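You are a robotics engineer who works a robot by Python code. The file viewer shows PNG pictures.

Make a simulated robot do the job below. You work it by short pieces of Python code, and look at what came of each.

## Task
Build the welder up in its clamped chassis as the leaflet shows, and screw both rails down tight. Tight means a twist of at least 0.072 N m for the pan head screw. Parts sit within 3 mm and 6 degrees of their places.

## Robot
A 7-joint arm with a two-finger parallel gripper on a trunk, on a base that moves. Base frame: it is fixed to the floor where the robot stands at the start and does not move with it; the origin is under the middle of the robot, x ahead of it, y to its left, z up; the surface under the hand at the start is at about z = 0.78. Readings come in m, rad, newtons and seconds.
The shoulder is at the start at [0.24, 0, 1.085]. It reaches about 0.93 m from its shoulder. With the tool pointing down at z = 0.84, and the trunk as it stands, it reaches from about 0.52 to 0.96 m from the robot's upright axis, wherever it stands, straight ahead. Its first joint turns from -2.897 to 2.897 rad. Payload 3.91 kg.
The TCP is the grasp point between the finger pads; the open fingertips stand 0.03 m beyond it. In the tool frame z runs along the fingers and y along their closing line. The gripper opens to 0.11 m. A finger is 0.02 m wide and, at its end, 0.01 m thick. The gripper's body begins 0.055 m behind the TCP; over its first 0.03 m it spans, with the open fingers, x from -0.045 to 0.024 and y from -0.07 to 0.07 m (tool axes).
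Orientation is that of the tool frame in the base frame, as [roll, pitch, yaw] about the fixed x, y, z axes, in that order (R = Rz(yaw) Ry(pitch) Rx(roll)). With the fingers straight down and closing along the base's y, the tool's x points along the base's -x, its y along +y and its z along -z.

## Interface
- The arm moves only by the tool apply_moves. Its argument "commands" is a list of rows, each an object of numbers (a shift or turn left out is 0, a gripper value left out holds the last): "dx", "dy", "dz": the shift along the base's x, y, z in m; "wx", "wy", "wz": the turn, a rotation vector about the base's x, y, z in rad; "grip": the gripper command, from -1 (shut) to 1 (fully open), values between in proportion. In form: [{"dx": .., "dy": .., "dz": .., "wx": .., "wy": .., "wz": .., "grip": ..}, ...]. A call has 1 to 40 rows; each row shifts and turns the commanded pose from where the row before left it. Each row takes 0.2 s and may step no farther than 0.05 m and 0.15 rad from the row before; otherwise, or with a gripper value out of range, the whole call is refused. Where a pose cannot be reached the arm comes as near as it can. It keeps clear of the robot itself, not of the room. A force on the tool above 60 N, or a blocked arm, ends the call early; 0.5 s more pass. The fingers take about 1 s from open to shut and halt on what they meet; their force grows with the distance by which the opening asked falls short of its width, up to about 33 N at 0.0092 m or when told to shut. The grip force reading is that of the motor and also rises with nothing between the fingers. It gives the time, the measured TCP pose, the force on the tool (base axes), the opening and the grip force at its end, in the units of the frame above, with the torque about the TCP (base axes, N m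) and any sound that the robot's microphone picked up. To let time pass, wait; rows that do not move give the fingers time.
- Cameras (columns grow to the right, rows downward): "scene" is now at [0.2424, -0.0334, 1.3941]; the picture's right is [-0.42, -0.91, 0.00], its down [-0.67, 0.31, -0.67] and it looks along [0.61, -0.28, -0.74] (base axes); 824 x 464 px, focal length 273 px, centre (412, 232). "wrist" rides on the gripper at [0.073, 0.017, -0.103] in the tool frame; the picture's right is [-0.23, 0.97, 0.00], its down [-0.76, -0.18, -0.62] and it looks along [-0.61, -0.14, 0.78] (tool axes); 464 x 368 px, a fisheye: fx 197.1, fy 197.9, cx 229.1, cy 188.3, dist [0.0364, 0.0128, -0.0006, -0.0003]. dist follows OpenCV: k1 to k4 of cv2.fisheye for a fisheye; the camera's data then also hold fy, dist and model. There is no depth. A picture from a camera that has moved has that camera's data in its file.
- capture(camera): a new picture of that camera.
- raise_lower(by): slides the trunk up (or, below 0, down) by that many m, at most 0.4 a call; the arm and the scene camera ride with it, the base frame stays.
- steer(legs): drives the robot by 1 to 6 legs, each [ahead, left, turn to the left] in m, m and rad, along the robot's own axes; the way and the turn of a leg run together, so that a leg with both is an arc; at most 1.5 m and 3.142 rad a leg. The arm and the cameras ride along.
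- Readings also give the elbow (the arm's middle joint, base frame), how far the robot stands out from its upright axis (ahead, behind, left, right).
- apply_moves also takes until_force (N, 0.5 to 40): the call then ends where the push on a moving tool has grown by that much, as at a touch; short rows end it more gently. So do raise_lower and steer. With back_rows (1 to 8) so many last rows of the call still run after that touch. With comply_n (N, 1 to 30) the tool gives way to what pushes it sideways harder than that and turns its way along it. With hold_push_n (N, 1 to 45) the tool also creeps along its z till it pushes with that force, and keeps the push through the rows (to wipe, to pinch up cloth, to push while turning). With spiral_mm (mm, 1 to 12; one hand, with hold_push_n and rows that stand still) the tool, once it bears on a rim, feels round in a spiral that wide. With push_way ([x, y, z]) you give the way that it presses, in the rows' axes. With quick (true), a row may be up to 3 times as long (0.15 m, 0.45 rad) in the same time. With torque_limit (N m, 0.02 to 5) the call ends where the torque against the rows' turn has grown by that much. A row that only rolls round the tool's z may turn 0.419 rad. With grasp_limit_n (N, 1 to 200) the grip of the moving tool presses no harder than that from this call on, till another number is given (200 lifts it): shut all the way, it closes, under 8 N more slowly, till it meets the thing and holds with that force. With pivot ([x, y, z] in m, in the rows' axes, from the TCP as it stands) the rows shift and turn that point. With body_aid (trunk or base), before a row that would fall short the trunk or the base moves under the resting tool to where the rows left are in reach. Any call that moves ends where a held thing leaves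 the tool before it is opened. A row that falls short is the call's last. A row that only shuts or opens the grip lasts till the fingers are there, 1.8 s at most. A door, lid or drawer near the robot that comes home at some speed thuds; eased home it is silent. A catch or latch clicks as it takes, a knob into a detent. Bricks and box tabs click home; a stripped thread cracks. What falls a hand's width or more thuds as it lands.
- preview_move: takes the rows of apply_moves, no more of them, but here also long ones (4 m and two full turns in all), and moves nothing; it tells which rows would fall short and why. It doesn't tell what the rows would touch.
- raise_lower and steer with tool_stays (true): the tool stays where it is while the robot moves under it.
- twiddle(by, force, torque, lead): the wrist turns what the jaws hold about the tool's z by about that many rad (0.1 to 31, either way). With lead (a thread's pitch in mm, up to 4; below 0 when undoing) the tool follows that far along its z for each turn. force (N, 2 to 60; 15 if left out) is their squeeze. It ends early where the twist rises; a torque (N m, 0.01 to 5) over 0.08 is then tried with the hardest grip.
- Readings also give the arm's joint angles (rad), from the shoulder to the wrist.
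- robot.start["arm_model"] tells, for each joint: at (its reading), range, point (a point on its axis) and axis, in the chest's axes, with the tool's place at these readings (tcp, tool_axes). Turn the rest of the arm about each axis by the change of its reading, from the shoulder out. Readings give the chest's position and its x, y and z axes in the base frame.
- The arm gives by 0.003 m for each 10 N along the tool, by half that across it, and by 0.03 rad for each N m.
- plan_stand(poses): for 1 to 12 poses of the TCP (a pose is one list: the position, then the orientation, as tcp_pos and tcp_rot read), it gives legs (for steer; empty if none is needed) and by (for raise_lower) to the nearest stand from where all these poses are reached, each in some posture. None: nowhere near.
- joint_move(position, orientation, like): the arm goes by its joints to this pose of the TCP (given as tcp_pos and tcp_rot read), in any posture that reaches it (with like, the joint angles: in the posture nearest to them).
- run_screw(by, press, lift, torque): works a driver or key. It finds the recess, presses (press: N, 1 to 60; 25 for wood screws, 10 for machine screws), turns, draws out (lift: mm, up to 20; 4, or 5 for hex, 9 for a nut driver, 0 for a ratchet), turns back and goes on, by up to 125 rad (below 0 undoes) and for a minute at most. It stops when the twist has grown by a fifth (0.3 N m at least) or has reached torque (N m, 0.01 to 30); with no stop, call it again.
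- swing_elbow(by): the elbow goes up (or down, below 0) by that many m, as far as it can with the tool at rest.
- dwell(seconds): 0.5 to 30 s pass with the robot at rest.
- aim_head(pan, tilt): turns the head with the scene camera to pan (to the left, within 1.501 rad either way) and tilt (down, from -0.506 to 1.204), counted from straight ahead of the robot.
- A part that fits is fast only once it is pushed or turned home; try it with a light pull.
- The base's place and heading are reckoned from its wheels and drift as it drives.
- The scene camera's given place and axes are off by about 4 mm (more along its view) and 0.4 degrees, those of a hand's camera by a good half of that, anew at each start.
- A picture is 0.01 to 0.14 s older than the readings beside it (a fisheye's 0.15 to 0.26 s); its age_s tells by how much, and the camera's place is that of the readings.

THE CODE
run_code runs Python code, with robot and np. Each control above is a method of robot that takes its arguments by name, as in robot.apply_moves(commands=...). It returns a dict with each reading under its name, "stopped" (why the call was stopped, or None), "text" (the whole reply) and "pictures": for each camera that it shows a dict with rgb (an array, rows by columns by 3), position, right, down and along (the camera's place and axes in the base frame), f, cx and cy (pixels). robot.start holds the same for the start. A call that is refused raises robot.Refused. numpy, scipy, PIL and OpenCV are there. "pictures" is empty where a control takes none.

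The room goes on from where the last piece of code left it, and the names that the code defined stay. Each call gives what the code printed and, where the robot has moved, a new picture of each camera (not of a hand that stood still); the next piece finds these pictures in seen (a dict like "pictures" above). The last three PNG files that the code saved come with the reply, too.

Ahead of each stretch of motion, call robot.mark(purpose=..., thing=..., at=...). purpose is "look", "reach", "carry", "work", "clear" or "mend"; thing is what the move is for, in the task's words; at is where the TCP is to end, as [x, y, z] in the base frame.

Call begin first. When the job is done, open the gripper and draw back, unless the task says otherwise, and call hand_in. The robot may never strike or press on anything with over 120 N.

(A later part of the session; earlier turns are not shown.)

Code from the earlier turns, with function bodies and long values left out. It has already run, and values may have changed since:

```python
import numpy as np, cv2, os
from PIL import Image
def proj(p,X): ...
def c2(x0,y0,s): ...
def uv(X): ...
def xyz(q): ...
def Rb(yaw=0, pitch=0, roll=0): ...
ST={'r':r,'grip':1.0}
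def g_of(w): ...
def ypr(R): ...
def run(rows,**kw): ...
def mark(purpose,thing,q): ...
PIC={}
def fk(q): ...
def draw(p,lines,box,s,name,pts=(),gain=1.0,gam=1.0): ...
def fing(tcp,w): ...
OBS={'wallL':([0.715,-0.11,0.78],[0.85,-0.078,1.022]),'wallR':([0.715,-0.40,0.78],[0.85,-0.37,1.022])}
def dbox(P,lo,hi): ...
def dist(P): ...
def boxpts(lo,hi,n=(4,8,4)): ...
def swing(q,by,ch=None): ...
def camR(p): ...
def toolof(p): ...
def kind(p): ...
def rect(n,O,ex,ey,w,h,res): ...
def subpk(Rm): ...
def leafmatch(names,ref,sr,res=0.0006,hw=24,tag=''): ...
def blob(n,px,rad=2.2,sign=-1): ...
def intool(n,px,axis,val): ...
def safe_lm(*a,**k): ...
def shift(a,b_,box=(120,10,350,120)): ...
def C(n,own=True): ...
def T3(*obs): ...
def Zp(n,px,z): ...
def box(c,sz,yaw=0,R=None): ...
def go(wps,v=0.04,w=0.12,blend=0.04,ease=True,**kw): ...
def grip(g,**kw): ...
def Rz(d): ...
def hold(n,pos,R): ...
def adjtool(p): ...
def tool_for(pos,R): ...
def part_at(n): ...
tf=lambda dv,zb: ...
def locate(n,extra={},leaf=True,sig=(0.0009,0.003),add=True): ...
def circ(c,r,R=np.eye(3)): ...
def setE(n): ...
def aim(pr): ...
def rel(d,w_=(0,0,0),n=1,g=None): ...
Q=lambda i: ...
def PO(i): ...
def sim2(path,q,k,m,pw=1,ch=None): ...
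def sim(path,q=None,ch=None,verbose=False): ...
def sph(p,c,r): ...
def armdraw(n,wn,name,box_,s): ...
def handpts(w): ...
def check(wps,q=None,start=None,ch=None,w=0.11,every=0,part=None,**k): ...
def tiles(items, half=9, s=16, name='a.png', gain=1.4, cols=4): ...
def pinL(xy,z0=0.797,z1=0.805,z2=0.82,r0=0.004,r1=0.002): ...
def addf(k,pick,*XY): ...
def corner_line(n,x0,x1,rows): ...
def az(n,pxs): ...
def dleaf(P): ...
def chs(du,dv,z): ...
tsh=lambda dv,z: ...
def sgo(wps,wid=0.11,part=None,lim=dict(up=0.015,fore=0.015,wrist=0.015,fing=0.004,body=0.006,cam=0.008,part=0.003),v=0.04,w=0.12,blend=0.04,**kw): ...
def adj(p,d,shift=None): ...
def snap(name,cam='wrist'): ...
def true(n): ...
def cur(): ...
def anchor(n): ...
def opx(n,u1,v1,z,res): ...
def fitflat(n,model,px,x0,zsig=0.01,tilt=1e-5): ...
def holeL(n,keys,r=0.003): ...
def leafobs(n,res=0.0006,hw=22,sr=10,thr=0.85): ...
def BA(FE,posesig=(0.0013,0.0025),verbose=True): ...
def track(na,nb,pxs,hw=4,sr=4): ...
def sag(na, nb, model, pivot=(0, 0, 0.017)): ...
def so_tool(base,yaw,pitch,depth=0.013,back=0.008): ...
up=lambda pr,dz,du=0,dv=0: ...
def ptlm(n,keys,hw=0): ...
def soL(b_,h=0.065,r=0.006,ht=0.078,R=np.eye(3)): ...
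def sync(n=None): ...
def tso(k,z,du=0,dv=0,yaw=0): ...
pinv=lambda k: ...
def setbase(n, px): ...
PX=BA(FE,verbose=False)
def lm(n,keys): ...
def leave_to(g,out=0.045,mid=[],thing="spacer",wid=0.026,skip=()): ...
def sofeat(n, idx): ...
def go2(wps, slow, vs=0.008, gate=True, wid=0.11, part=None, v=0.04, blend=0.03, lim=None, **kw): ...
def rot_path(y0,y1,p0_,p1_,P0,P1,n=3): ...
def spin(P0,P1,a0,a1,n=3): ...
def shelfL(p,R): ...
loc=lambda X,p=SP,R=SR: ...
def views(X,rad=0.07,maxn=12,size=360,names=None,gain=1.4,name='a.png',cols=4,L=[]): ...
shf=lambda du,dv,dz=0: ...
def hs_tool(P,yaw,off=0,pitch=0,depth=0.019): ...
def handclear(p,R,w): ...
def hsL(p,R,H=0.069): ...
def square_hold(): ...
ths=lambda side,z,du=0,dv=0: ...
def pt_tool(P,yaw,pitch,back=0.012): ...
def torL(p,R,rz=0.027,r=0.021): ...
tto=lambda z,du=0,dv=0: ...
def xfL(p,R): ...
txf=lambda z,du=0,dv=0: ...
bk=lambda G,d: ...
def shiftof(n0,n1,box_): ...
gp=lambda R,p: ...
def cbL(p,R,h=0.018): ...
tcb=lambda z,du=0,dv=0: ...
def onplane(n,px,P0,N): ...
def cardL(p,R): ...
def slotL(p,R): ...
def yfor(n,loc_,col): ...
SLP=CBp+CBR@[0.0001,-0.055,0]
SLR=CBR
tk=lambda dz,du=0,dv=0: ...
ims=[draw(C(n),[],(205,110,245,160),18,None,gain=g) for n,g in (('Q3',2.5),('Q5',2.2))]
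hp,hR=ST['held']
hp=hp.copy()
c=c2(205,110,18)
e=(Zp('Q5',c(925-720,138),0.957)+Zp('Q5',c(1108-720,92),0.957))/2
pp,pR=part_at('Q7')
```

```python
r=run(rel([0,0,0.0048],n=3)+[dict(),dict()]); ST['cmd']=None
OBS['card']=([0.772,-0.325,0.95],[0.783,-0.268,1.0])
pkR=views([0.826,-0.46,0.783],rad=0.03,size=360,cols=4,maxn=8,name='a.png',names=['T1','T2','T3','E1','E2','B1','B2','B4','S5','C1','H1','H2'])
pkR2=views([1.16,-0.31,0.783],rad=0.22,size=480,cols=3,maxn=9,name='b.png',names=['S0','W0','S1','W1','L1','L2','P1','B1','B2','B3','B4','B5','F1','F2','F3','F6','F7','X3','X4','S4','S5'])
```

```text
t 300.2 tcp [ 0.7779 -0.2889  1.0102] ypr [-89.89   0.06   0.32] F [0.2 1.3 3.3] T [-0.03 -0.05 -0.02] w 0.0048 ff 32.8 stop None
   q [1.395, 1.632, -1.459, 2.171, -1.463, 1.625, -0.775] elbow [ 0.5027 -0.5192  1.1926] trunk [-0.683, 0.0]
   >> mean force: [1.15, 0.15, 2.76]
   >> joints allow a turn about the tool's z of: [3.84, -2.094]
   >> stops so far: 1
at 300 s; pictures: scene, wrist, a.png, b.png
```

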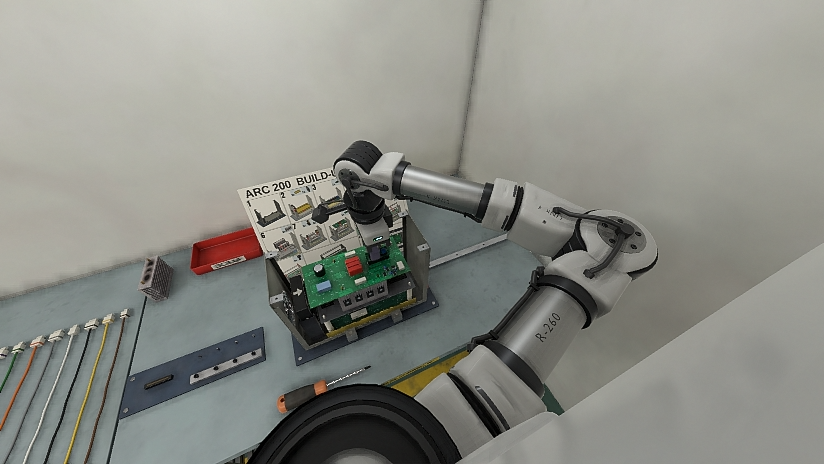

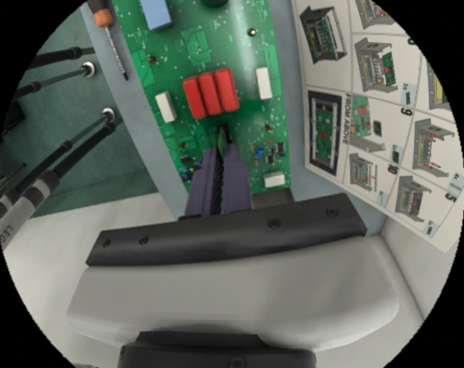

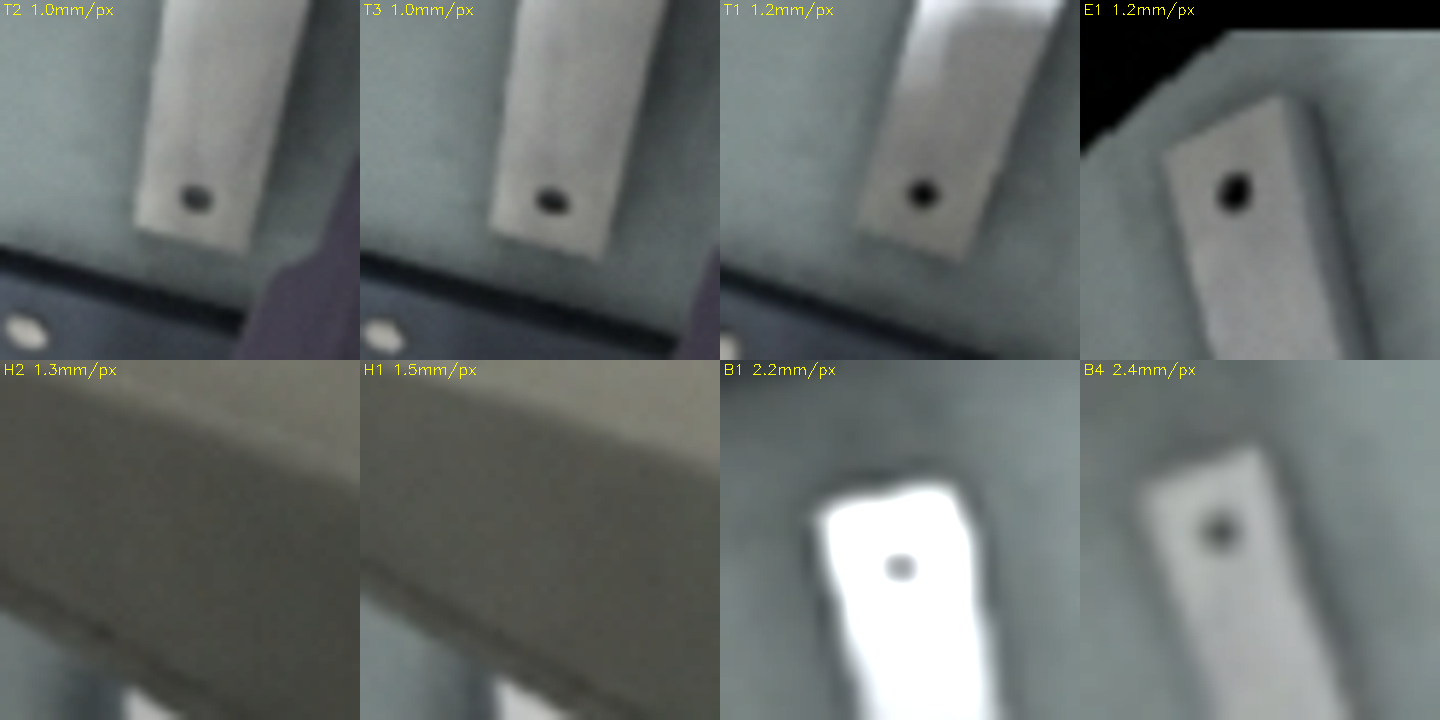

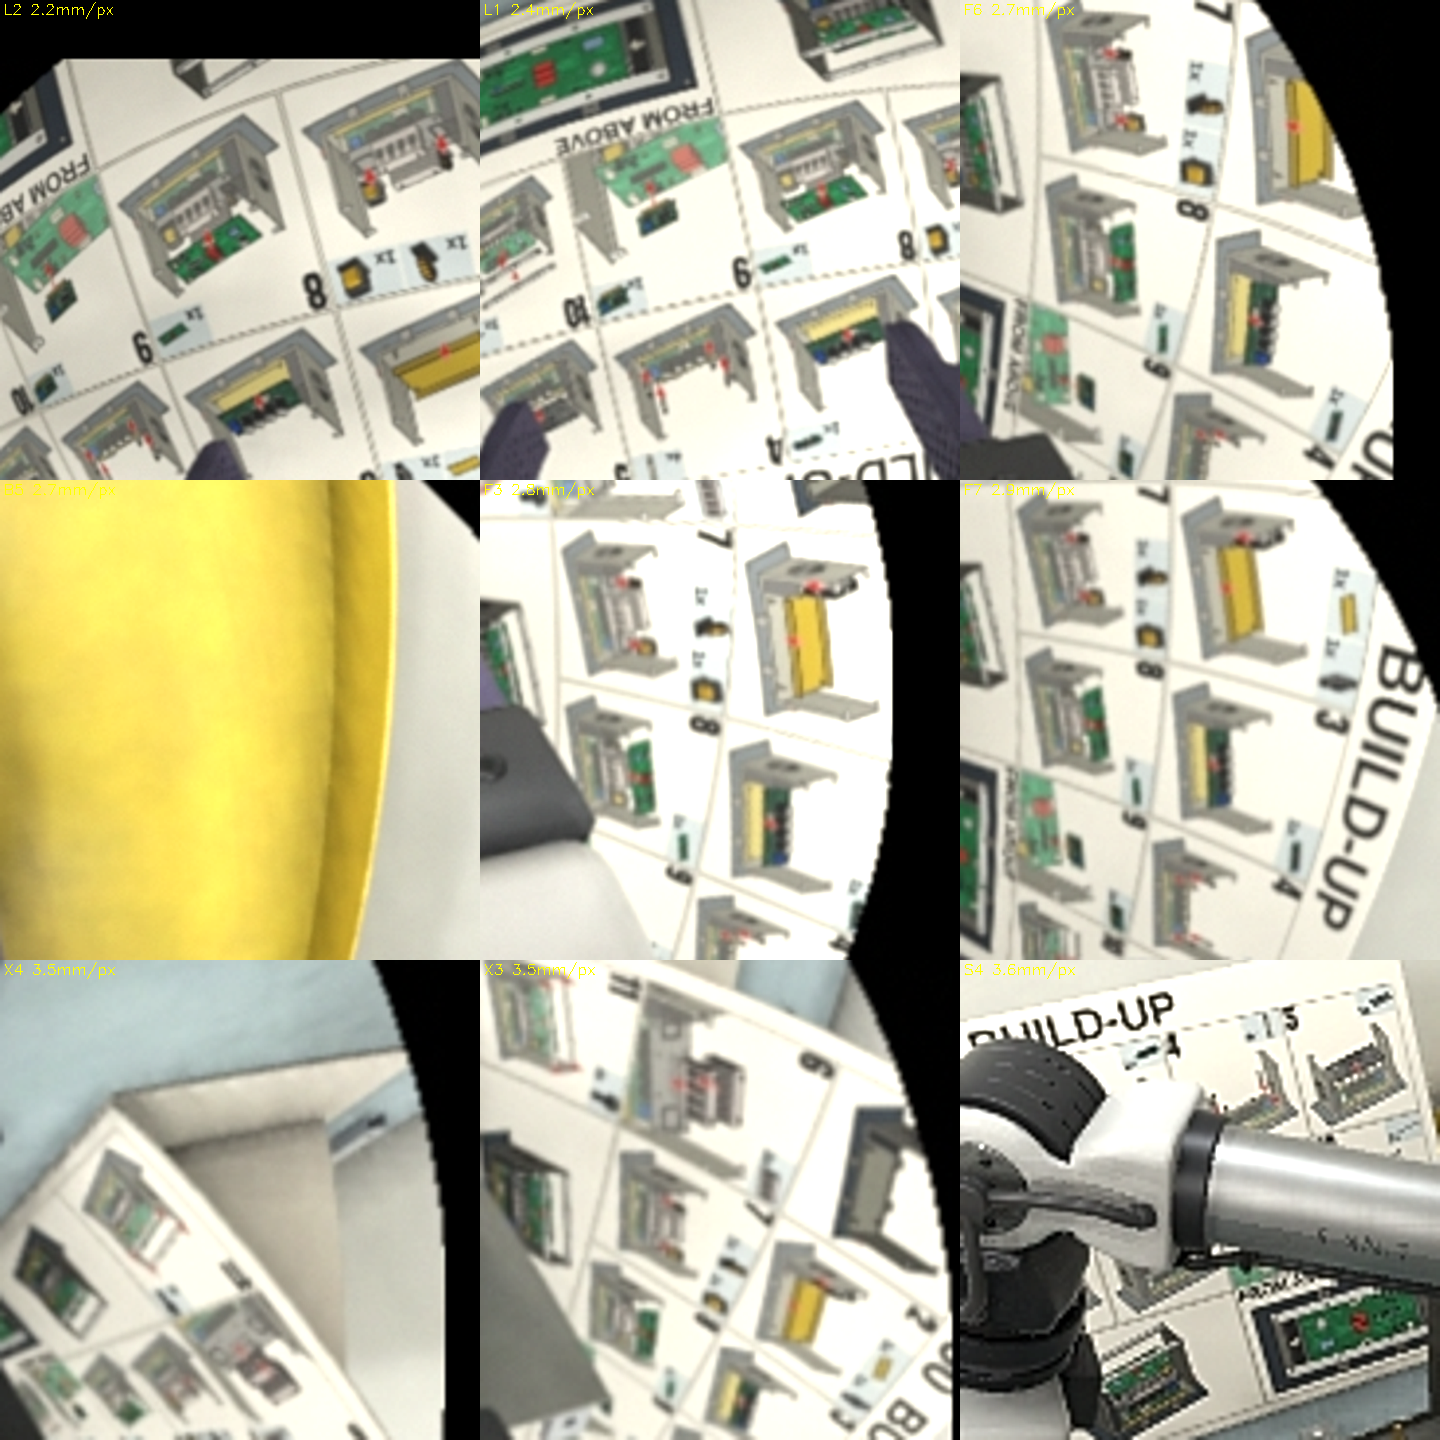

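```python
def blocked(n,X):
    c0=uv(C(n)['position']); P=np.linspace(c0,X,200)
    zt=0.778+(P[:,0]-0.915)*(1.055-0.778)/(1.07-0.915)
    ins=(P[:,1]<-0.04)&(P[:,1]>-0.46)&(P[:,0]>0.915)&(P[:,0]<1.075)&(P[:,2]<zt)
    return ins.any()
for X in ([1.16,-0.15,0.785],[1.16,-0.3,0.785],[1.16,-0.47,0.785]):
    print(X,[n for n in PIC if not blocked(n,np.array(X))])
X=np.array([1.16,-0.15,0.785]); pa=views(X,rad=0.12,size=480,cols=3,maxn=6,name='a.png',names=[n for n in PIC if not blocked(n,X)],gain=1.5)
X=np.array([1.16,-0.47,0.785]); pb=views(X,rad=0.12,size=480,cols=3,maxn=6,name='b.png',names=[n for n in PIC if not blocked(n,X)],gain=1.5)
```

```text
[1.16, -0.15, 0.785] ['F1', 'F2', 'B2', 'B3', 'K1', 'K2', 'K2b', 'D11', 'D12', 'D16', 'D17', 'D18', 'Q1', 'Q2', 'Q3', 'Q4']
[1.16, -0.3, 0.785] ['F1', 'F2', 'B2', 'B3', 'K1', 'K2', 'K2b']
[1.16, -0.47, 0.785] ['S5', 'B2', 'B3', 'S6', 'E1', 'E2', 'E3', 'T1', 'T2', 'T3', 'C1', 'C2', 'C3', 'C4']
Traceback (most recent call last):
  File "code171", line 8, in <module>
    X=np.array([1.16,-0.15,0.785]); pa=views(X,rad=0.12,size=480,cols=3,maxn=6,name='a.png',names=[n for n in PIC if not blocked(n,X)],gain=1.5)
                                       ~~~~~^^^^^^^^^^^^^^^^^^^^^^^^^^^^^^^^^^^^^^^^^^^^^^^^^^^^^^^^^^^^^^^^^^^^^^^^^^^^^^^^^^^^^^^^^^^^^^^^^^^^
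  File "code109", line 21, in views
    Image.fromarray(np.vstack([np.hstack(ims[i:i+cols]) for i in range(0,len(ims),cols)])).save(name)
                    ~~~~~~~~~^^^^^^^^^^^^^^^^^^^^^^^^^^^^^^^^^^^^^^^^^^^^^^^^^^^^^^^^^^^^
ValueError: need at least one array to concatenate
at 300 s; pictures: none, as the robot has not moved
```

```python
R2L=box([1.16,-0.3075,0.783],[0.02,0.32,0.01])
res=[]
for n in PIC:
    p=C(n)
    for X in ([1.16,-0.15,0.785],[1.16,-0.47,0.785]):
        Xb=xyz(np.array(X)); d=Xb-p['position']; m=proj(p,Xb); H,W=p['rgb'].shape[:2]
        if d@p['along']>0.05*np.linalg.norm(d) and -15<m[0]<W+15 and -15<m[1]<H+15:
            c0=uv(p['position'])
            if (X[1]>-0.2 and c0[1]>0.1) or (X[1]<-0.4 and c0[1]<-0.4): res.append((n,X[1],np.round(m).tolist(),np.round(c0,2).tolist()))
for r_ in res: print(r_)
```

```text
('F1', -0.15, [386.0, 287.0], [0.98, 0.29, 1.06])
('F2', -0.15, [398.0, 305.0], [0.98, 0.29, 1.0])
('S5', -0.47, [325.0, 217.0], [0.4, -0.46, 1.47])
('B4', -0.47, [324.0, 59.0], [0.95, -0.42, 1.24])
('S6', -0.47, [325.0, 217.0], [0.4, -0.46, 1.47])
('K1', -0.15, [339.0, 226.0], [1.01, 0.2, 1.02])
('K2', -0.15, [362.0, 262.0], [1.01, 0.2, 0.93])
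('K2b', -0.15, [362.0, 262.0], [1.01, 0.2, 0.93])
('D1', -0.15, [400.0, 141.0], [0.84, 0.17, 0.95])
('D2', -0.15, [410.0, 155.0], [0.83, 0.17, 0.91])
('D7', -0.15, [393.0, 149.0], [0.84, 0.21, 0.95])
('D8', -0.15, [400.0, 165.0], [0.83, 0.21, 0.91])
('E1', -0.47, [420.0, 11.0], [0.95, -0.53, 0.98])
('E2', -0.47, [459.0, 7.0], [0.95, -0.53, 0.93])
('E3', -0.47, [459.0, 8.0], [0.95, -0.53, 0.93])
('X1', -0.15, [470.0, 136.0], [0.73, 0.13, 0.97])
('X1b', -0.15, [471.0, 136.0], [0.73, 0.13, 0.97])
('X3', -0.15, [421.0, 94.0], [0.73, 0.12, 1.13])
('X4', -0.15, [445.0, 137.0], [0.75, 0.25, 0.89])
('X5', -0.15, [464.0, 144.0], [0.75, 0.21, 0.85])
('X6', -0.15, [464.0, 144.0], [0.75, 0.21, 0.85])
('X7', -0.15, [461.0, 135.0], [0.75, 0.21, 0.87])
('X8', -0.15, [461.0, 135.0], [0.75, 0.21, 0.87])
('Q1', -0.15, [402.0, 252.0], [0.81, 0.32, 0.98])
('Q2', -0.15, [407.0, 263.0], [0.81, 0.32, 0.95])
('Q3', -0.15, [408.0, 263.0], [0.81, 0.32, 0.95])
('Q4', -0.15, [404.0, 255.0], [0.81, 0.32, 0.97])
at 300 s; pictures: none, as the robot has not moved
```

```python
ims=[]
for n,(x,y) in dict(F1=(386,287),F2=(398,305),K2=(362,262),D1=(400,141),D8=(400,165),X3=(421,94),X4=(435,137),Q1=(402,252),Q3=(408,263),S5=(325,217),B4=(324,59),E1=(410,40)).items():
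    x0=min(x-36,464-72 if n[0]!='S' else 999); im=draw(C(n),[],(x0,y-36,x0+72,y+36),5,None,gain=1.4,pts=[[1.16,-0.15,0.785],[1.16,-0.47,0.785]]); cv2.putText(im,n,(3,14),0,0.5,(255,0,0),1); ims.append(im)
Image.fromarray(np.vstack([np.hstack(ims[i:i+4]) for i in (0,4,8)])).save('a.png')
```

```text
at 300 s; pictures: a.png
```

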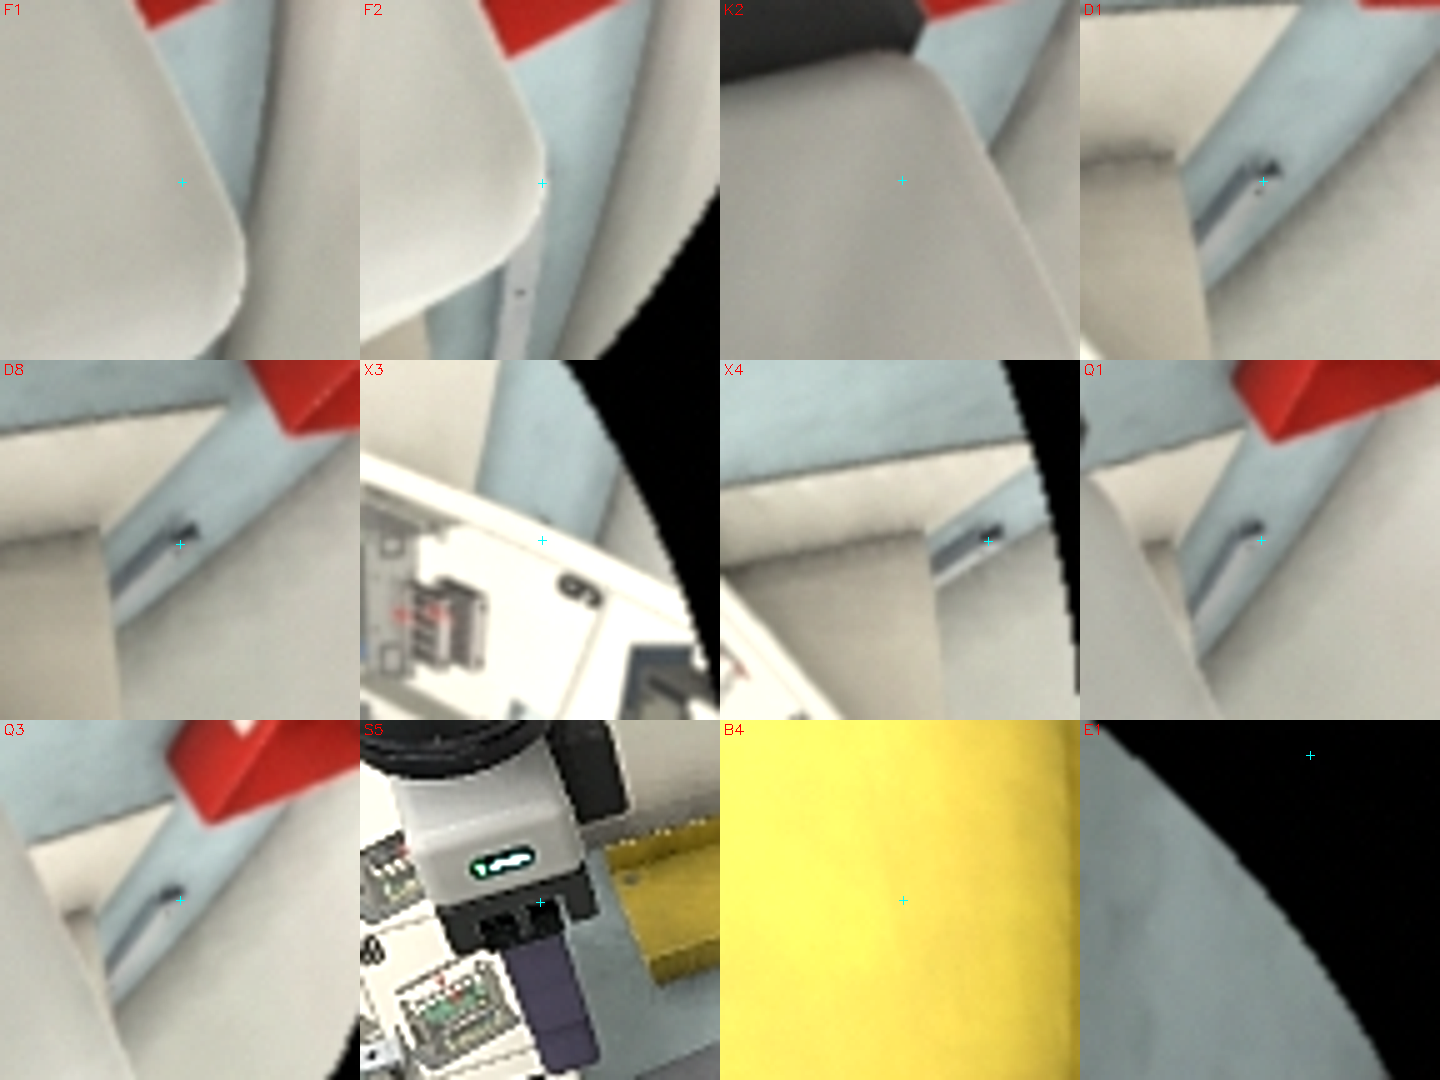

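```python
ims=[]
for n in ('S0','S5','S9'):
    m=proj(C(n),xyz([1.2,-0.8,0.778])); print(n,m,uv(C(n)['position']))
    x0=int(np.clip(m[0]-80,0,824-160)); y0=int(np.clip(m[1]-150,0,464-200))
    im=draw(C(n),[],(x0,y0,x0+160,y0+200),3,None,gain=1.15); ims.append(im); print(x0,y0)
row1=np.hstack(ims); ims=[]
for n in ('E1','B2','B1'):
    m=proj(C(n),xyz([1.2,-0.8,0.778])); print(n,m,uv(C(n)['position']))
    x0=int(np.clip(m[0]-80,0,464-160)); y0=int(np.clip(m[1]-100,0,368-200))
    im=draw(C(n),[],(x0,y0,x0+160,y0+200),3,None,gain=1.3); ims.append(im); print(x0,y0)
Image.fromarray(np.vstack([row1,np.hstack(ims)])).save('a.png')
```

```text
S0 [512.1295 132.967 ] [ 0.246  -0.006   1.3914]
432 0
S5 [404.9749 187.4929] [ 0.4049 -0.4618  1.469 ]
324 37
S9 [459.1928 171.7191] [ 0.4033 -0.2117  1.4686]
379 21
E1 [379.6592 220.8708] [ 0.9481 -0.5275  0.978 ]
299 120
B2 [336.4323 197.1174] [ 1.0744 -0.5689  0.9995]
256 97
B1 [373.9725 181.8323] [ 0.8144 -0.3836  1.209 ]
293 81
at 300 s; pictures: a.png
```

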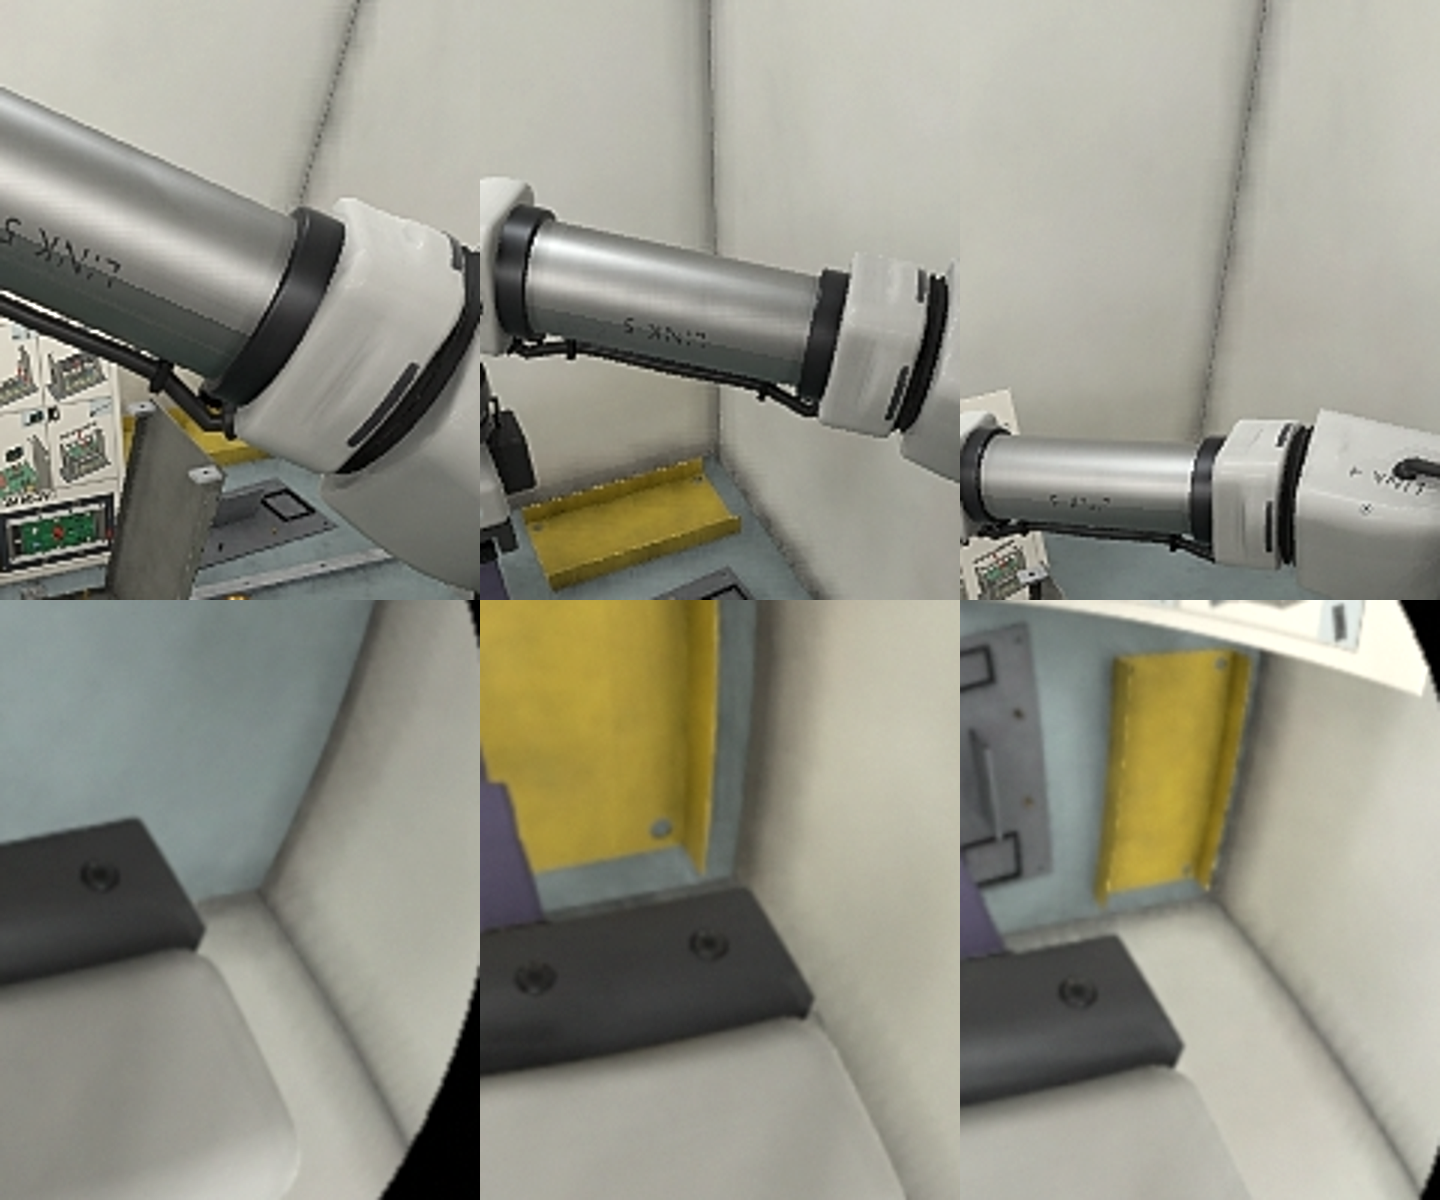

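```python
obs=[('S0',c2(432,0,3),[(358,5),(302,198)]),('S5',c2(324,37,3),[(228,5),(237,440)]),('S9',c2(379,21,3),[(306,5),(245,425)]),('E1',c2(299,120,3),[(290,340),(410,550)]),('B1',c2(293,81,3),[(290,345),(465,590)])]
A=[];b=[]
for n,c,ps in obs:
    c0=uv(C(n)['position'])
    for p in ps:
        X=Zp(n,c(*p),c0[2]-0.1); d=(X-c0)[:2]; d/=np.linalg.norm(d)
        if d[0]<0: d=-d
        nr=np.array([-d[1],d[0]]); w_=1/np.linalg.norm(np.array([1.2,-0.8])-c0[:2]); A.append(nr*w_); b.append(nr@c0[:2]*w_)
x=np.linalg.lstsq(np.array(A),np.array(b),rcond=None)[0]; print('corner',x,np.round((np.array(A)@x-b)*1000,1))
c=c2(299,120,3); print('E1 edge',[np.round(Zp('E1',c(*p),0.778),3).tolist() for p in ((374,10),(330,160),(266,287))])
c=c2(256,97,3); print('B2 edge',[np.round(Zp('B2',c(*p),0.778),3).tolist() for p in ((276,10),(255,275))])
def tile(i,n,xy):
    x,y=xy; x0=min(x-36,464-72); return lambda X,Y:(n,c2(x0,y-36,5)(X-360*(i%4),Y-360*(i//4)))
tD1,tD8,tX4,tQ1,tQ3,tF2=tile(3,'D1',(400,141)),tile(4,'D8',(400,165)),tile(6,'X4',(435,137)),tile(7,'Q1',(402,252)),tile(8,'Q3',(408,263)),tile(1,'F2',(398,305))
z_=lambda t,X,Y,z:np.round(Zp(*t(X,Y),z),3).tolist()
print('bench edge',z_(tD1,1210,288,0.778),z_(tD1,1435,50,0.778),z_(tD8,120,625,0.778),z_(tQ1,1200,660,0.778),z_(tF2,565,340,0.778),z_(tF2,650,10,0.778))
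print('stand base corner',z_(tD1,1298,6,0.78),z_(tD8,228,398,0.78),z_(tQ1,1244,430,0.78))
print('strut foot',z_(tD1,1175,155,0.781),z_(tD8,100,528,0.781),z_(tX4,922,531,0.781),z_(tQ1,1172,542,0.781))
print('strut up',T3(tD1(1210,350),tD8(120,715)) if 0 else '')
print('rail2 end top',z_(tD1,1268,180,0.788),z_(tD8,186,540,0.788),z_(tX4,992,540,0.788),z_(tQ1,1254,535,0.788),z_(tQ3,174,898,0.788))
print('rail2 along',z_(tD1,1208,252,0.788),z_(tQ1,1200,630,0.788),z_(tQ3,113,978,0.788),z_(tF2,520,292,0.788),z_(tF2,515,355,0.788))
```

```text
corner [ 1.2189 -0.803 ] [ 8.7  9.  -1.  -5.7  3.4  6.8 -1.6 -2.4  2.9 -6.7]
E1 edge [[1.21, -0.607, 0.778], [1.217, -0.692, 0.778], [1.213, -0.787, 0.778]]
B2 edge [[1.204, -0.642, 0.778], [1.205, -0.782, 0.778]]
bench edge [1.212, -0.276, 0.778] [1.212, -0.075, 0.778] [1.211, -0.281, 0.778] [1.202, -0.333, 0.778] [1.212, -0.375, 0.778] [1.209, -0.074, 0.778]
stand base corner [1.108, -0.042, 0.78] [1.105, -0.035, 0.78] [1.1, -0.038, 0.78]
strut foot [1.098, -0.125, 0.781] [1.099, -0.124, 0.781] [1.098, -0.126, 0.781] [1.092, -0.124, 0.781]
strut up 
rail2 end top [1.156, -0.143, 0.788] [1.153, -0.138, 0.788] [1.15, -0.138, 0.788] [1.145, -0.133, 0.788] [1.145, -0.134, 0.788]
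rail2 along [1.161, -0.206, 0.788] [1.158, -0.244, 0.788] [1.151, -0.229, 0.788] [1.159, -0.246, 0.788] [1.167, -0.33, 0.788]
at 300 s; pictures: none, as the robot has not moved
```

```python
def ontool(n,px,axis,val):
    tp,tR=true(n); a_=uv(C(n)['position']); z=a_[2]-0.1; b_=Zp(n,px,z)
    if np.linalg.norm(proj(C(n),xyz(b_))-px)>1 or (xyz(b_)-C(n)['position'])@C(n)['along']<0: b_=Zp(n,px,a_[2]+0.1)
    a_,b_=tR.T@(a_-tp),tR.T@(b_-tp); t=(val-a_[axis])/(b_[axis]-a_[axis]); return np.round(a_+t*(b_-a_),4)
draw(C('C1'),[],(50,170,420,368),3.8,'a.png',gain=1.5)
for px in ((100,230.5),(346,193.5)): print('dark, front edge z=-0.055',ontool('C1',px,2,-0.055), 'x=0.024',ontool('C1',px,0,0.024))
for px in ((86,263),(367,231)): print('dark, back edge',ontool('C1',px,0,0.024))
for px in ((67,318),(399,300)): print('white',ontool('C1',px,0,0.024),ontool('C1',px,0,0.027))
# rail 1
c=c2(90,0,5)
e1=lambda X,Y:pkR(X,Y)
h1=T3(pkR(197,199),pkR(552,202),pkR(923,193),pkR(1235,192),pkR(901,567),pkR(1221,530))
ct=T3(pkR(134,224),pkR(489,228),pkR(856,229),pkR(1283,92),pkR(1258,446))
cn=T3(pkR(247,255),pkR(601,260),pkR(962,262),pkR(1162,153),pkR(1141,485))
print('flange foot',onplane(*pkR(1313,106),ct,np.array([1.,0,0])))
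```

```text
dark, front edge z=-0.055 [ 0.0223 -0.0563 -0.055 ] x=0.024 [ 0.024  -0.0538 -0.0567]
dark, front edge z=-0.055 [ 0.0209  0.0564 -0.055 ] x=0.024 [ 0.024   0.0543 -0.0581]
dark, back edge [ 0.024  -0.0522 -0.0752]
dark, back edge [ 0.024   0.0538 -0.076 ]
white [ 0.024  -0.0497 -0.0996] [ 0.027  -0.0455 -0.1001]
white [ 0.024   0.0532 -0.099 ] [ 0.027   0.0513 -0.0995]
[ 0.8227 -0.4581  0.784 ] [[0.75, 1.02], [1.39, -0.01], [0.02, 1.61], [0.28, -1.08], [-0.61, -1.06], [1.99, 1.67]]
[ 0.8322 -0.4463  0.7822] [[1.55, 1.35], [2.26, 0.16], [0.02, 0.92], [0.17, -2.33], [2.0, 1.01]]
[ 0.8126 -0.4462  0.7821] [[1.09, 1.18], [1.92, -0.18], [0.59, 1.63], [0.75, -2.45], [1.79, 1.02]]
flange foot [ 0.8322 -0.4502  0.7768]
at 300 s; pictures: a.png
```

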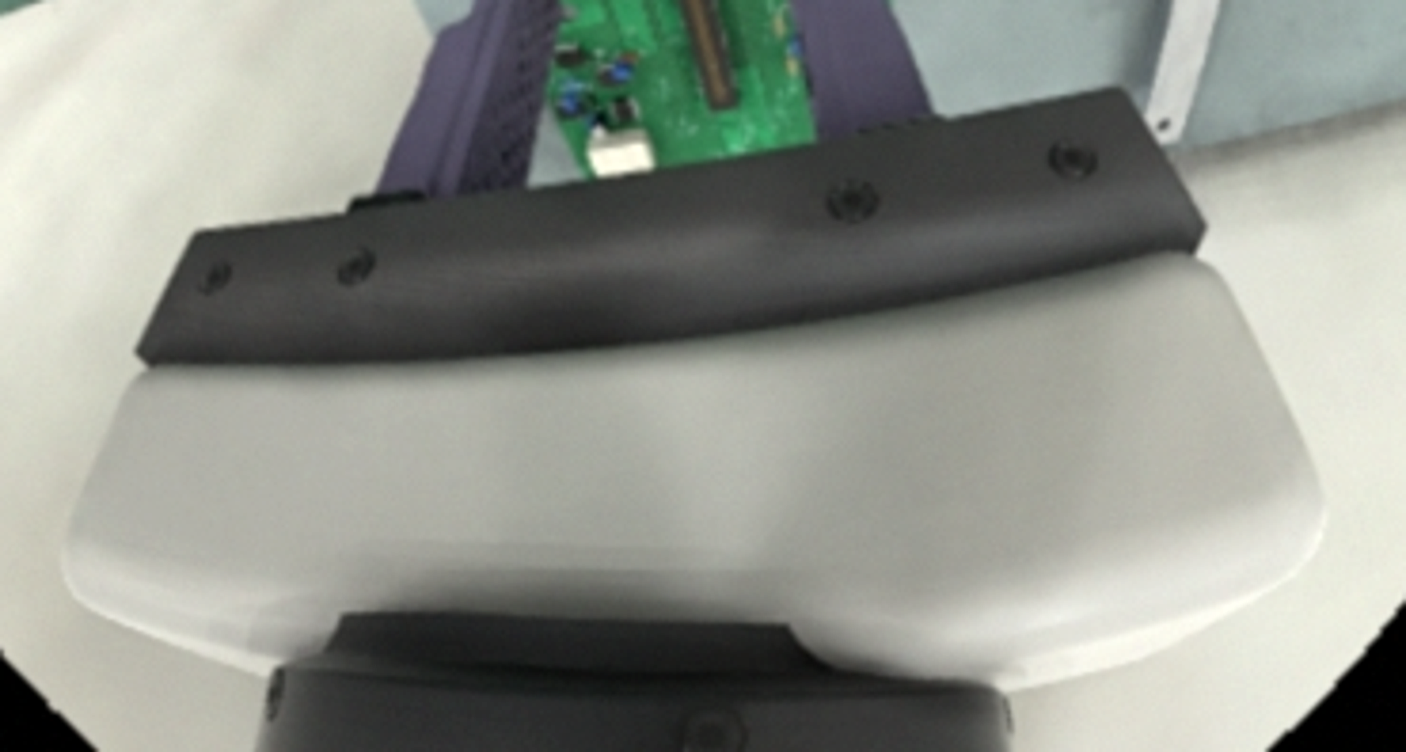

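```python
print({k:PX[k] for k in PX if k.startswith('tab')})
names=[n for n in PIC if n[0]!='S' and uv(C(n)['position'])[2]>1.06]
pa=views(PX['tabRN'],rad=0.03,size=360,cols=4,maxn=8,name='a.png',names=names,gain=1.3)
pb=views(PX['tabLF'],rad=0.03,size=360,cols=4,maxn=8,name='b.png',names=names,gain=1.3)
# leaflet panels 10, 11 and the finished view, straightened
lf=np.array([PX[k] for k in PX if k.startswith('leaf')]); m0=lf.mean(0); Vt=np.linalg.svd(lf-m0)[2]; nrm=Vt[2]*np.sign(Vt[2][2]); ex=np.cross([0,0,1],nrm); ex/=np.linalg.norm(ex); ex*=-np.sign(ex[1]); ey=np.cross(nrm,ex); ey*=np.sign(ey[2]); print(m0,nrm,ex,ey)
def leafview(n,x0,x1,y0,y1,res):
    Xg,Yg=np.meshgrid(np.arange(x0,x1,res),np.arange(y1,y0,-res)); P=m0+Xg[...,None]*ex+Yg[...,None]*ey
    m=proj(C(n),xyz(P)).astype(np.float32); return cv2.remap(PIC[n]['rgb'],m[...,0],m[...,1],cv2.INTER_CUBIC)
print((lf-m0)@np.array([ex,ey]).T.min(0) if 0 else ((lf-m0)@ex).min(),((lf-m0)@ex).max(),((lf-m0)@ey).min(),((lf-m0)@ey).max())
Image.fromarray(np.vstack([leafview(n,-0.22,0.22,-0.17,0.02,0.00031) for n in ('H5','L1')])).save('c.png')
```

```text
{'tabLN': array([ 0.7265, -0.0891,  1.0256]), 'tabLF': array([ 0.8366, -0.0902,  1.0257]), 'tabRN': array([ 0.7248, -0.3854,  1.023 ]), 'tabRF': array([ 0.834 , -0.385 ,  1.0251])}
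[ 0.9773 -0.2008  0.898 ] [-0.8646  0.005   0.5024] [-0.0058 -1.      0.    ] [ 0.5024 -0.0029  0.8646]
-0.14668371260001528 0.22630941813333466 -0.10849627993205553 0.15470262929776177
at 300 s; pictures: a.png, b.png, c.png
```

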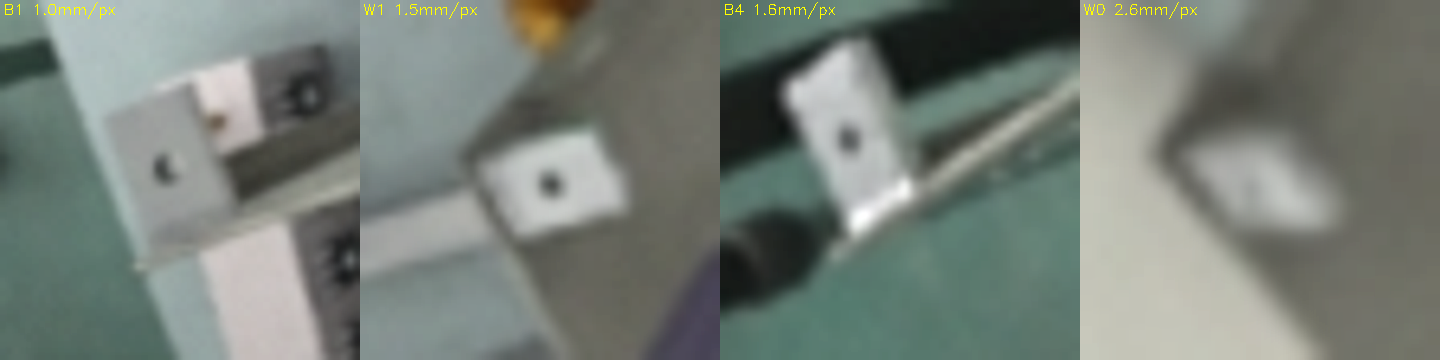

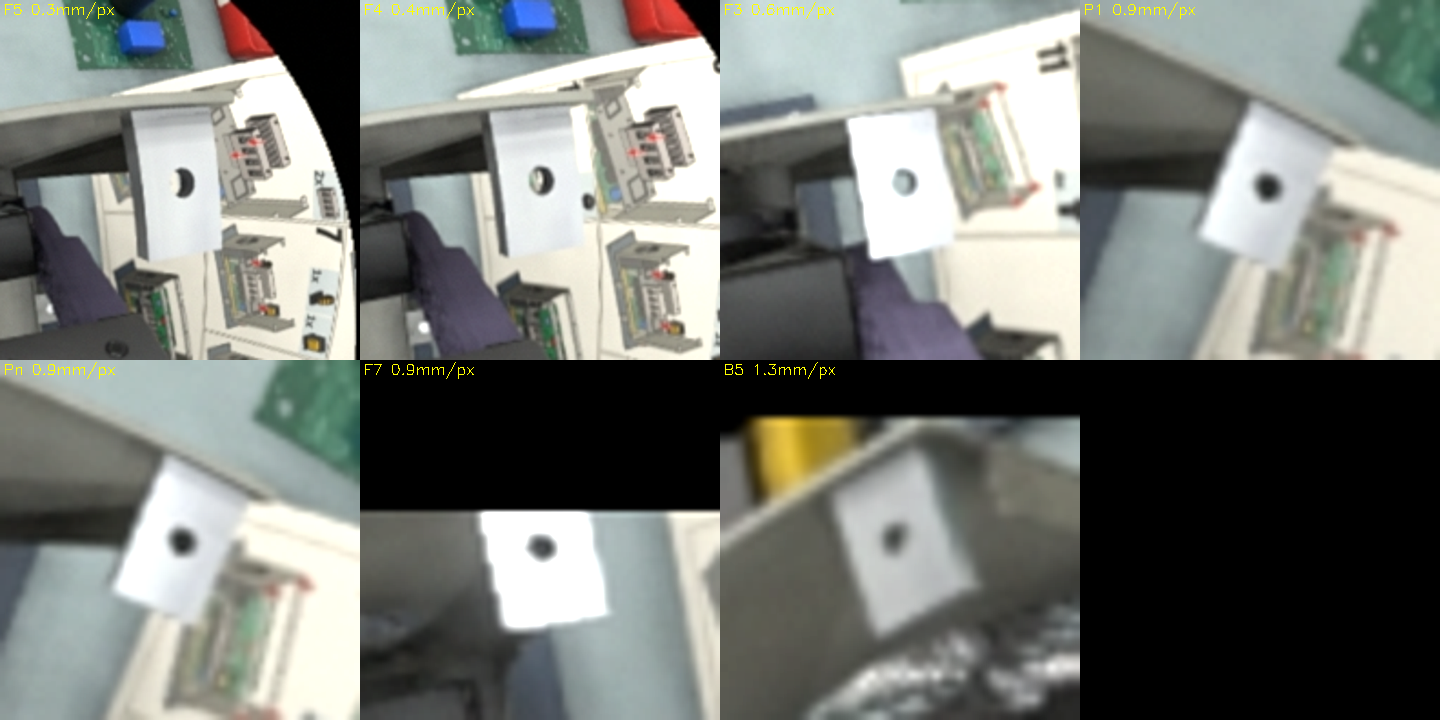

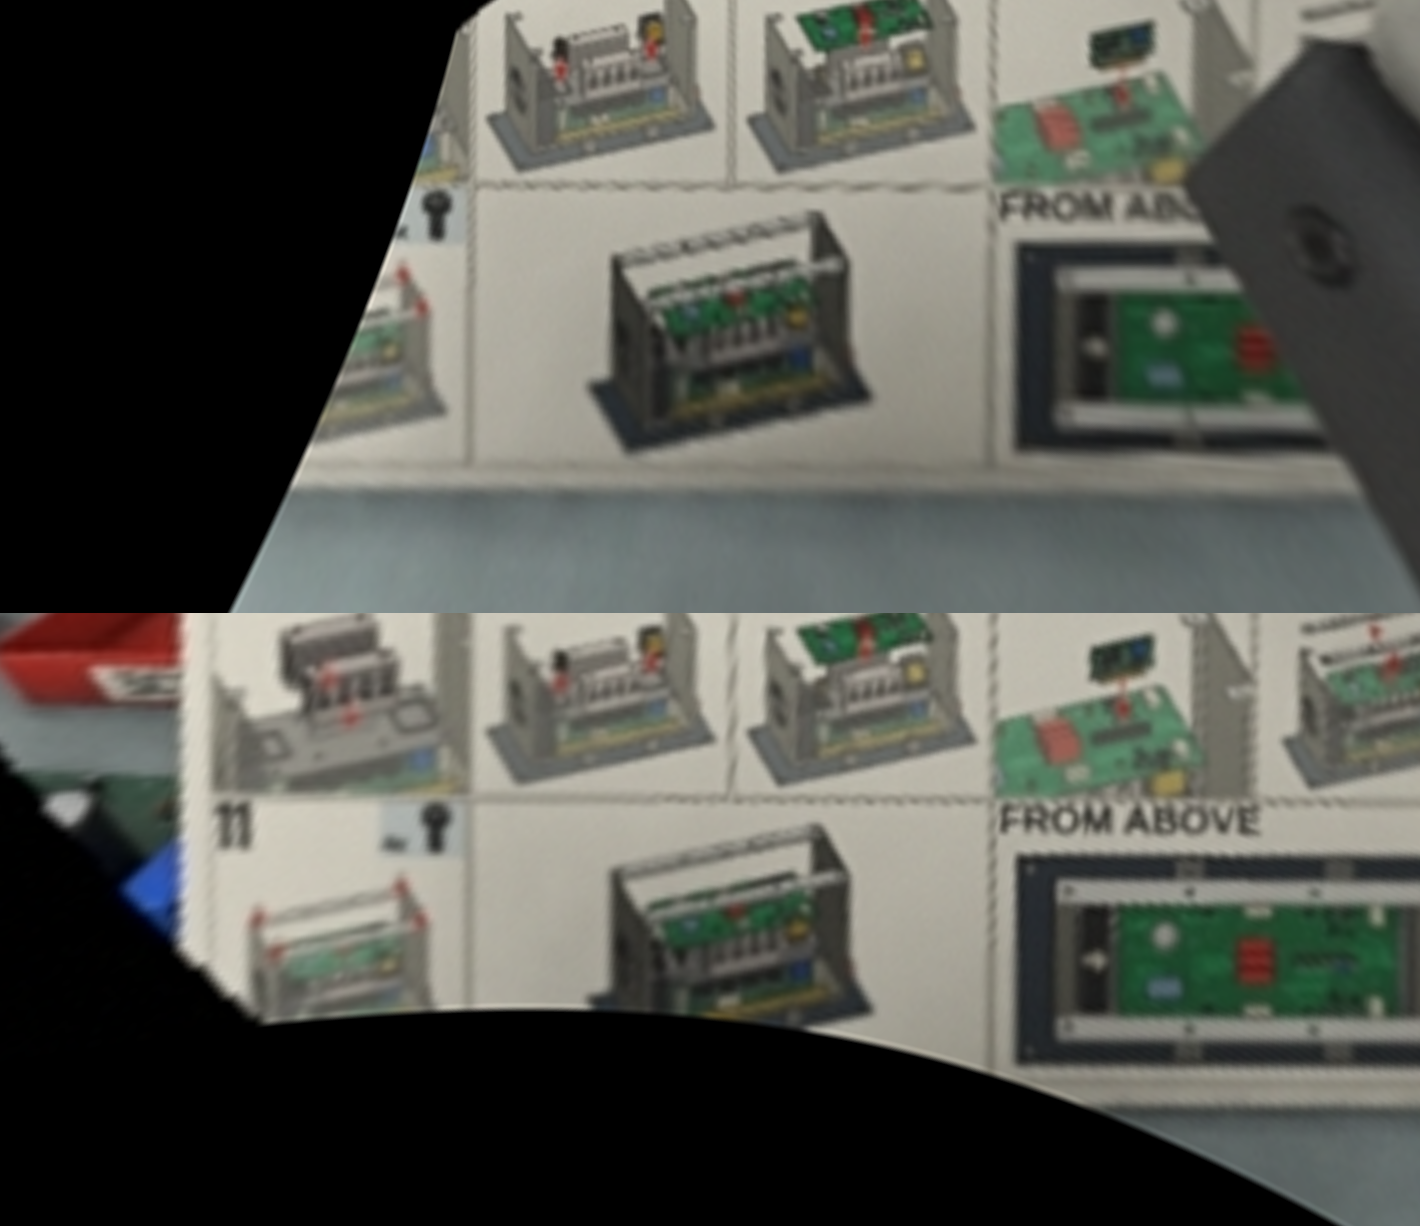

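```python
c=c2(90,0,5)
hr=[Zp('E1',c(124,556),0.7845),Zp('E1',c(275,930),0.7845),Zp('C1',c(1407,697),0.7845),Zp('C1',c(1331,1014),0.7845),Zp(*pkR(1235,192),0.7845)]; print(np.array(hr))
R1P=(hr[0]+hr[1])/2; d=hr[4]-hr[3]; R1Y=np.degrees(np.arctan2(-d[0],d[1])); print(R1P,R1Y,np.linalg.norm(d))
sync('Q8'); locate('Q8',{},add=False); anchor('Q8'); A0=ST['cmd']
G=pt_tool([R1P[0],R1P[1],0.779],-90+R1Y,0,back=0)
way=[up(A0,0.04),(np.array([0.785,-0.33,1.09]),Rb(-90,0),g_of(0.036)),(np.array([0.805,-0.50,1.09]),Rb(-90,0)),(np.array([0.822,-0.60,0.96]),G[1]),up(G,0.07)]
mark("clear","card",A0[0]+[0,0,0.04])
grip(g_of(0.024))
sync('Q9')
mark("reach","rail",G[0])
ob=OBS.pop('card')
try: go2(way,[up(G,0.035)],vs=0.01,wid=0.03,blend=0.03)
finally: OBS['card']=ob
sync('R1')
RH=[np.array([0,y,0]) for y in (0.148,0.0493,-0.0493,-0.148)]
def railL(p,R,h=0.0065,L=0.317): return box(p+R@[0,0,-h/2],[0.02,L,h],R=R)+[(circ(p+R@h_,0.0023,R),(0,255,0)) for h_ in RH]
draw(C('R1'),railL(R1P,Rz(R1Y)),(150,0,310,215),6,'a.png',gain=1.2)
draw(C('Q9'),[],(170,90,290,215),8,'b.png',gain=1.5)
```

```text
[[ 0.8213 -0.5574  0.7845]
 [ 0.8207 -0.659   0.7845]
 [ 0.8244 -0.6601  0.7845]
 [ 0.8234 -0.7587  0.7845]
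 [ 0.8224 -0.4592  0.7845]]
[ 0.821  -0.6082  0.7845] 0.19021620455619412 0.2994828056330853
Q8 leaf 44 rms 0.11 {}
   tool [ 0.7778 -0.2893  1.0119] [-90.05   0.09   0.41] corr mm [-2.1 -0.5  0.1] deg [ 0.01 -0.08 -0.2 ] 
t 301.0 tcp [ 0.7767 -0.2883  1.0094] ypr [-89.89   0.06   0.32] F [-0.2  0.4 -0.7] T [ 0.02 -0.05  0.03] w 0.0237 ff 0.0 stop None
   q [1.396, 1.63, -1.463, 2.173, -1.464, 1.623, -0.777] elbow [ 0.5015 -0.5209  1.1946] trunk [-0.683, 0.0]
   >> mean force: [0.46, 0.45, 1.31]
   >> joints allow a turn about the tool's z of: [3.84, -2.094]
   >> stops so far: 1
rows 16 min {'up': 0.204, 'fore': 0.149, 'wrist': 0.144, 'fing': 0.022, 'body': 0.062, 'cam': 0.094} maxerr 0.0000 qend [ 1.47  1.44 -1.72  1.31 -1.66  1.39 -1.71] el [ 0.475 -0.527  1.116]
t 305.2 tcp [ 0.821  -0.6074  0.8431] ypr [-90.    -0.11  -0.44] F [0.1 0.2 0.5] T [-0.01 -0.02  0.03] w 0.036 ff 0.0 stop None
   q [1.463, 1.422, -1.696, 1.292, -1.679, 1.417, -1.714] elbow [ 0.4802 -0.5224  1.1094] trunk [-0.683, 0.0]
   >> joints allow a turn about the tool's z of: [4.712, -1.222]
   >> stops so far: 1
   reading - aim mm [ 0.1  0.8 -0.9]
at 305 s; pictures: scene, wrist, a.png, b.png
```

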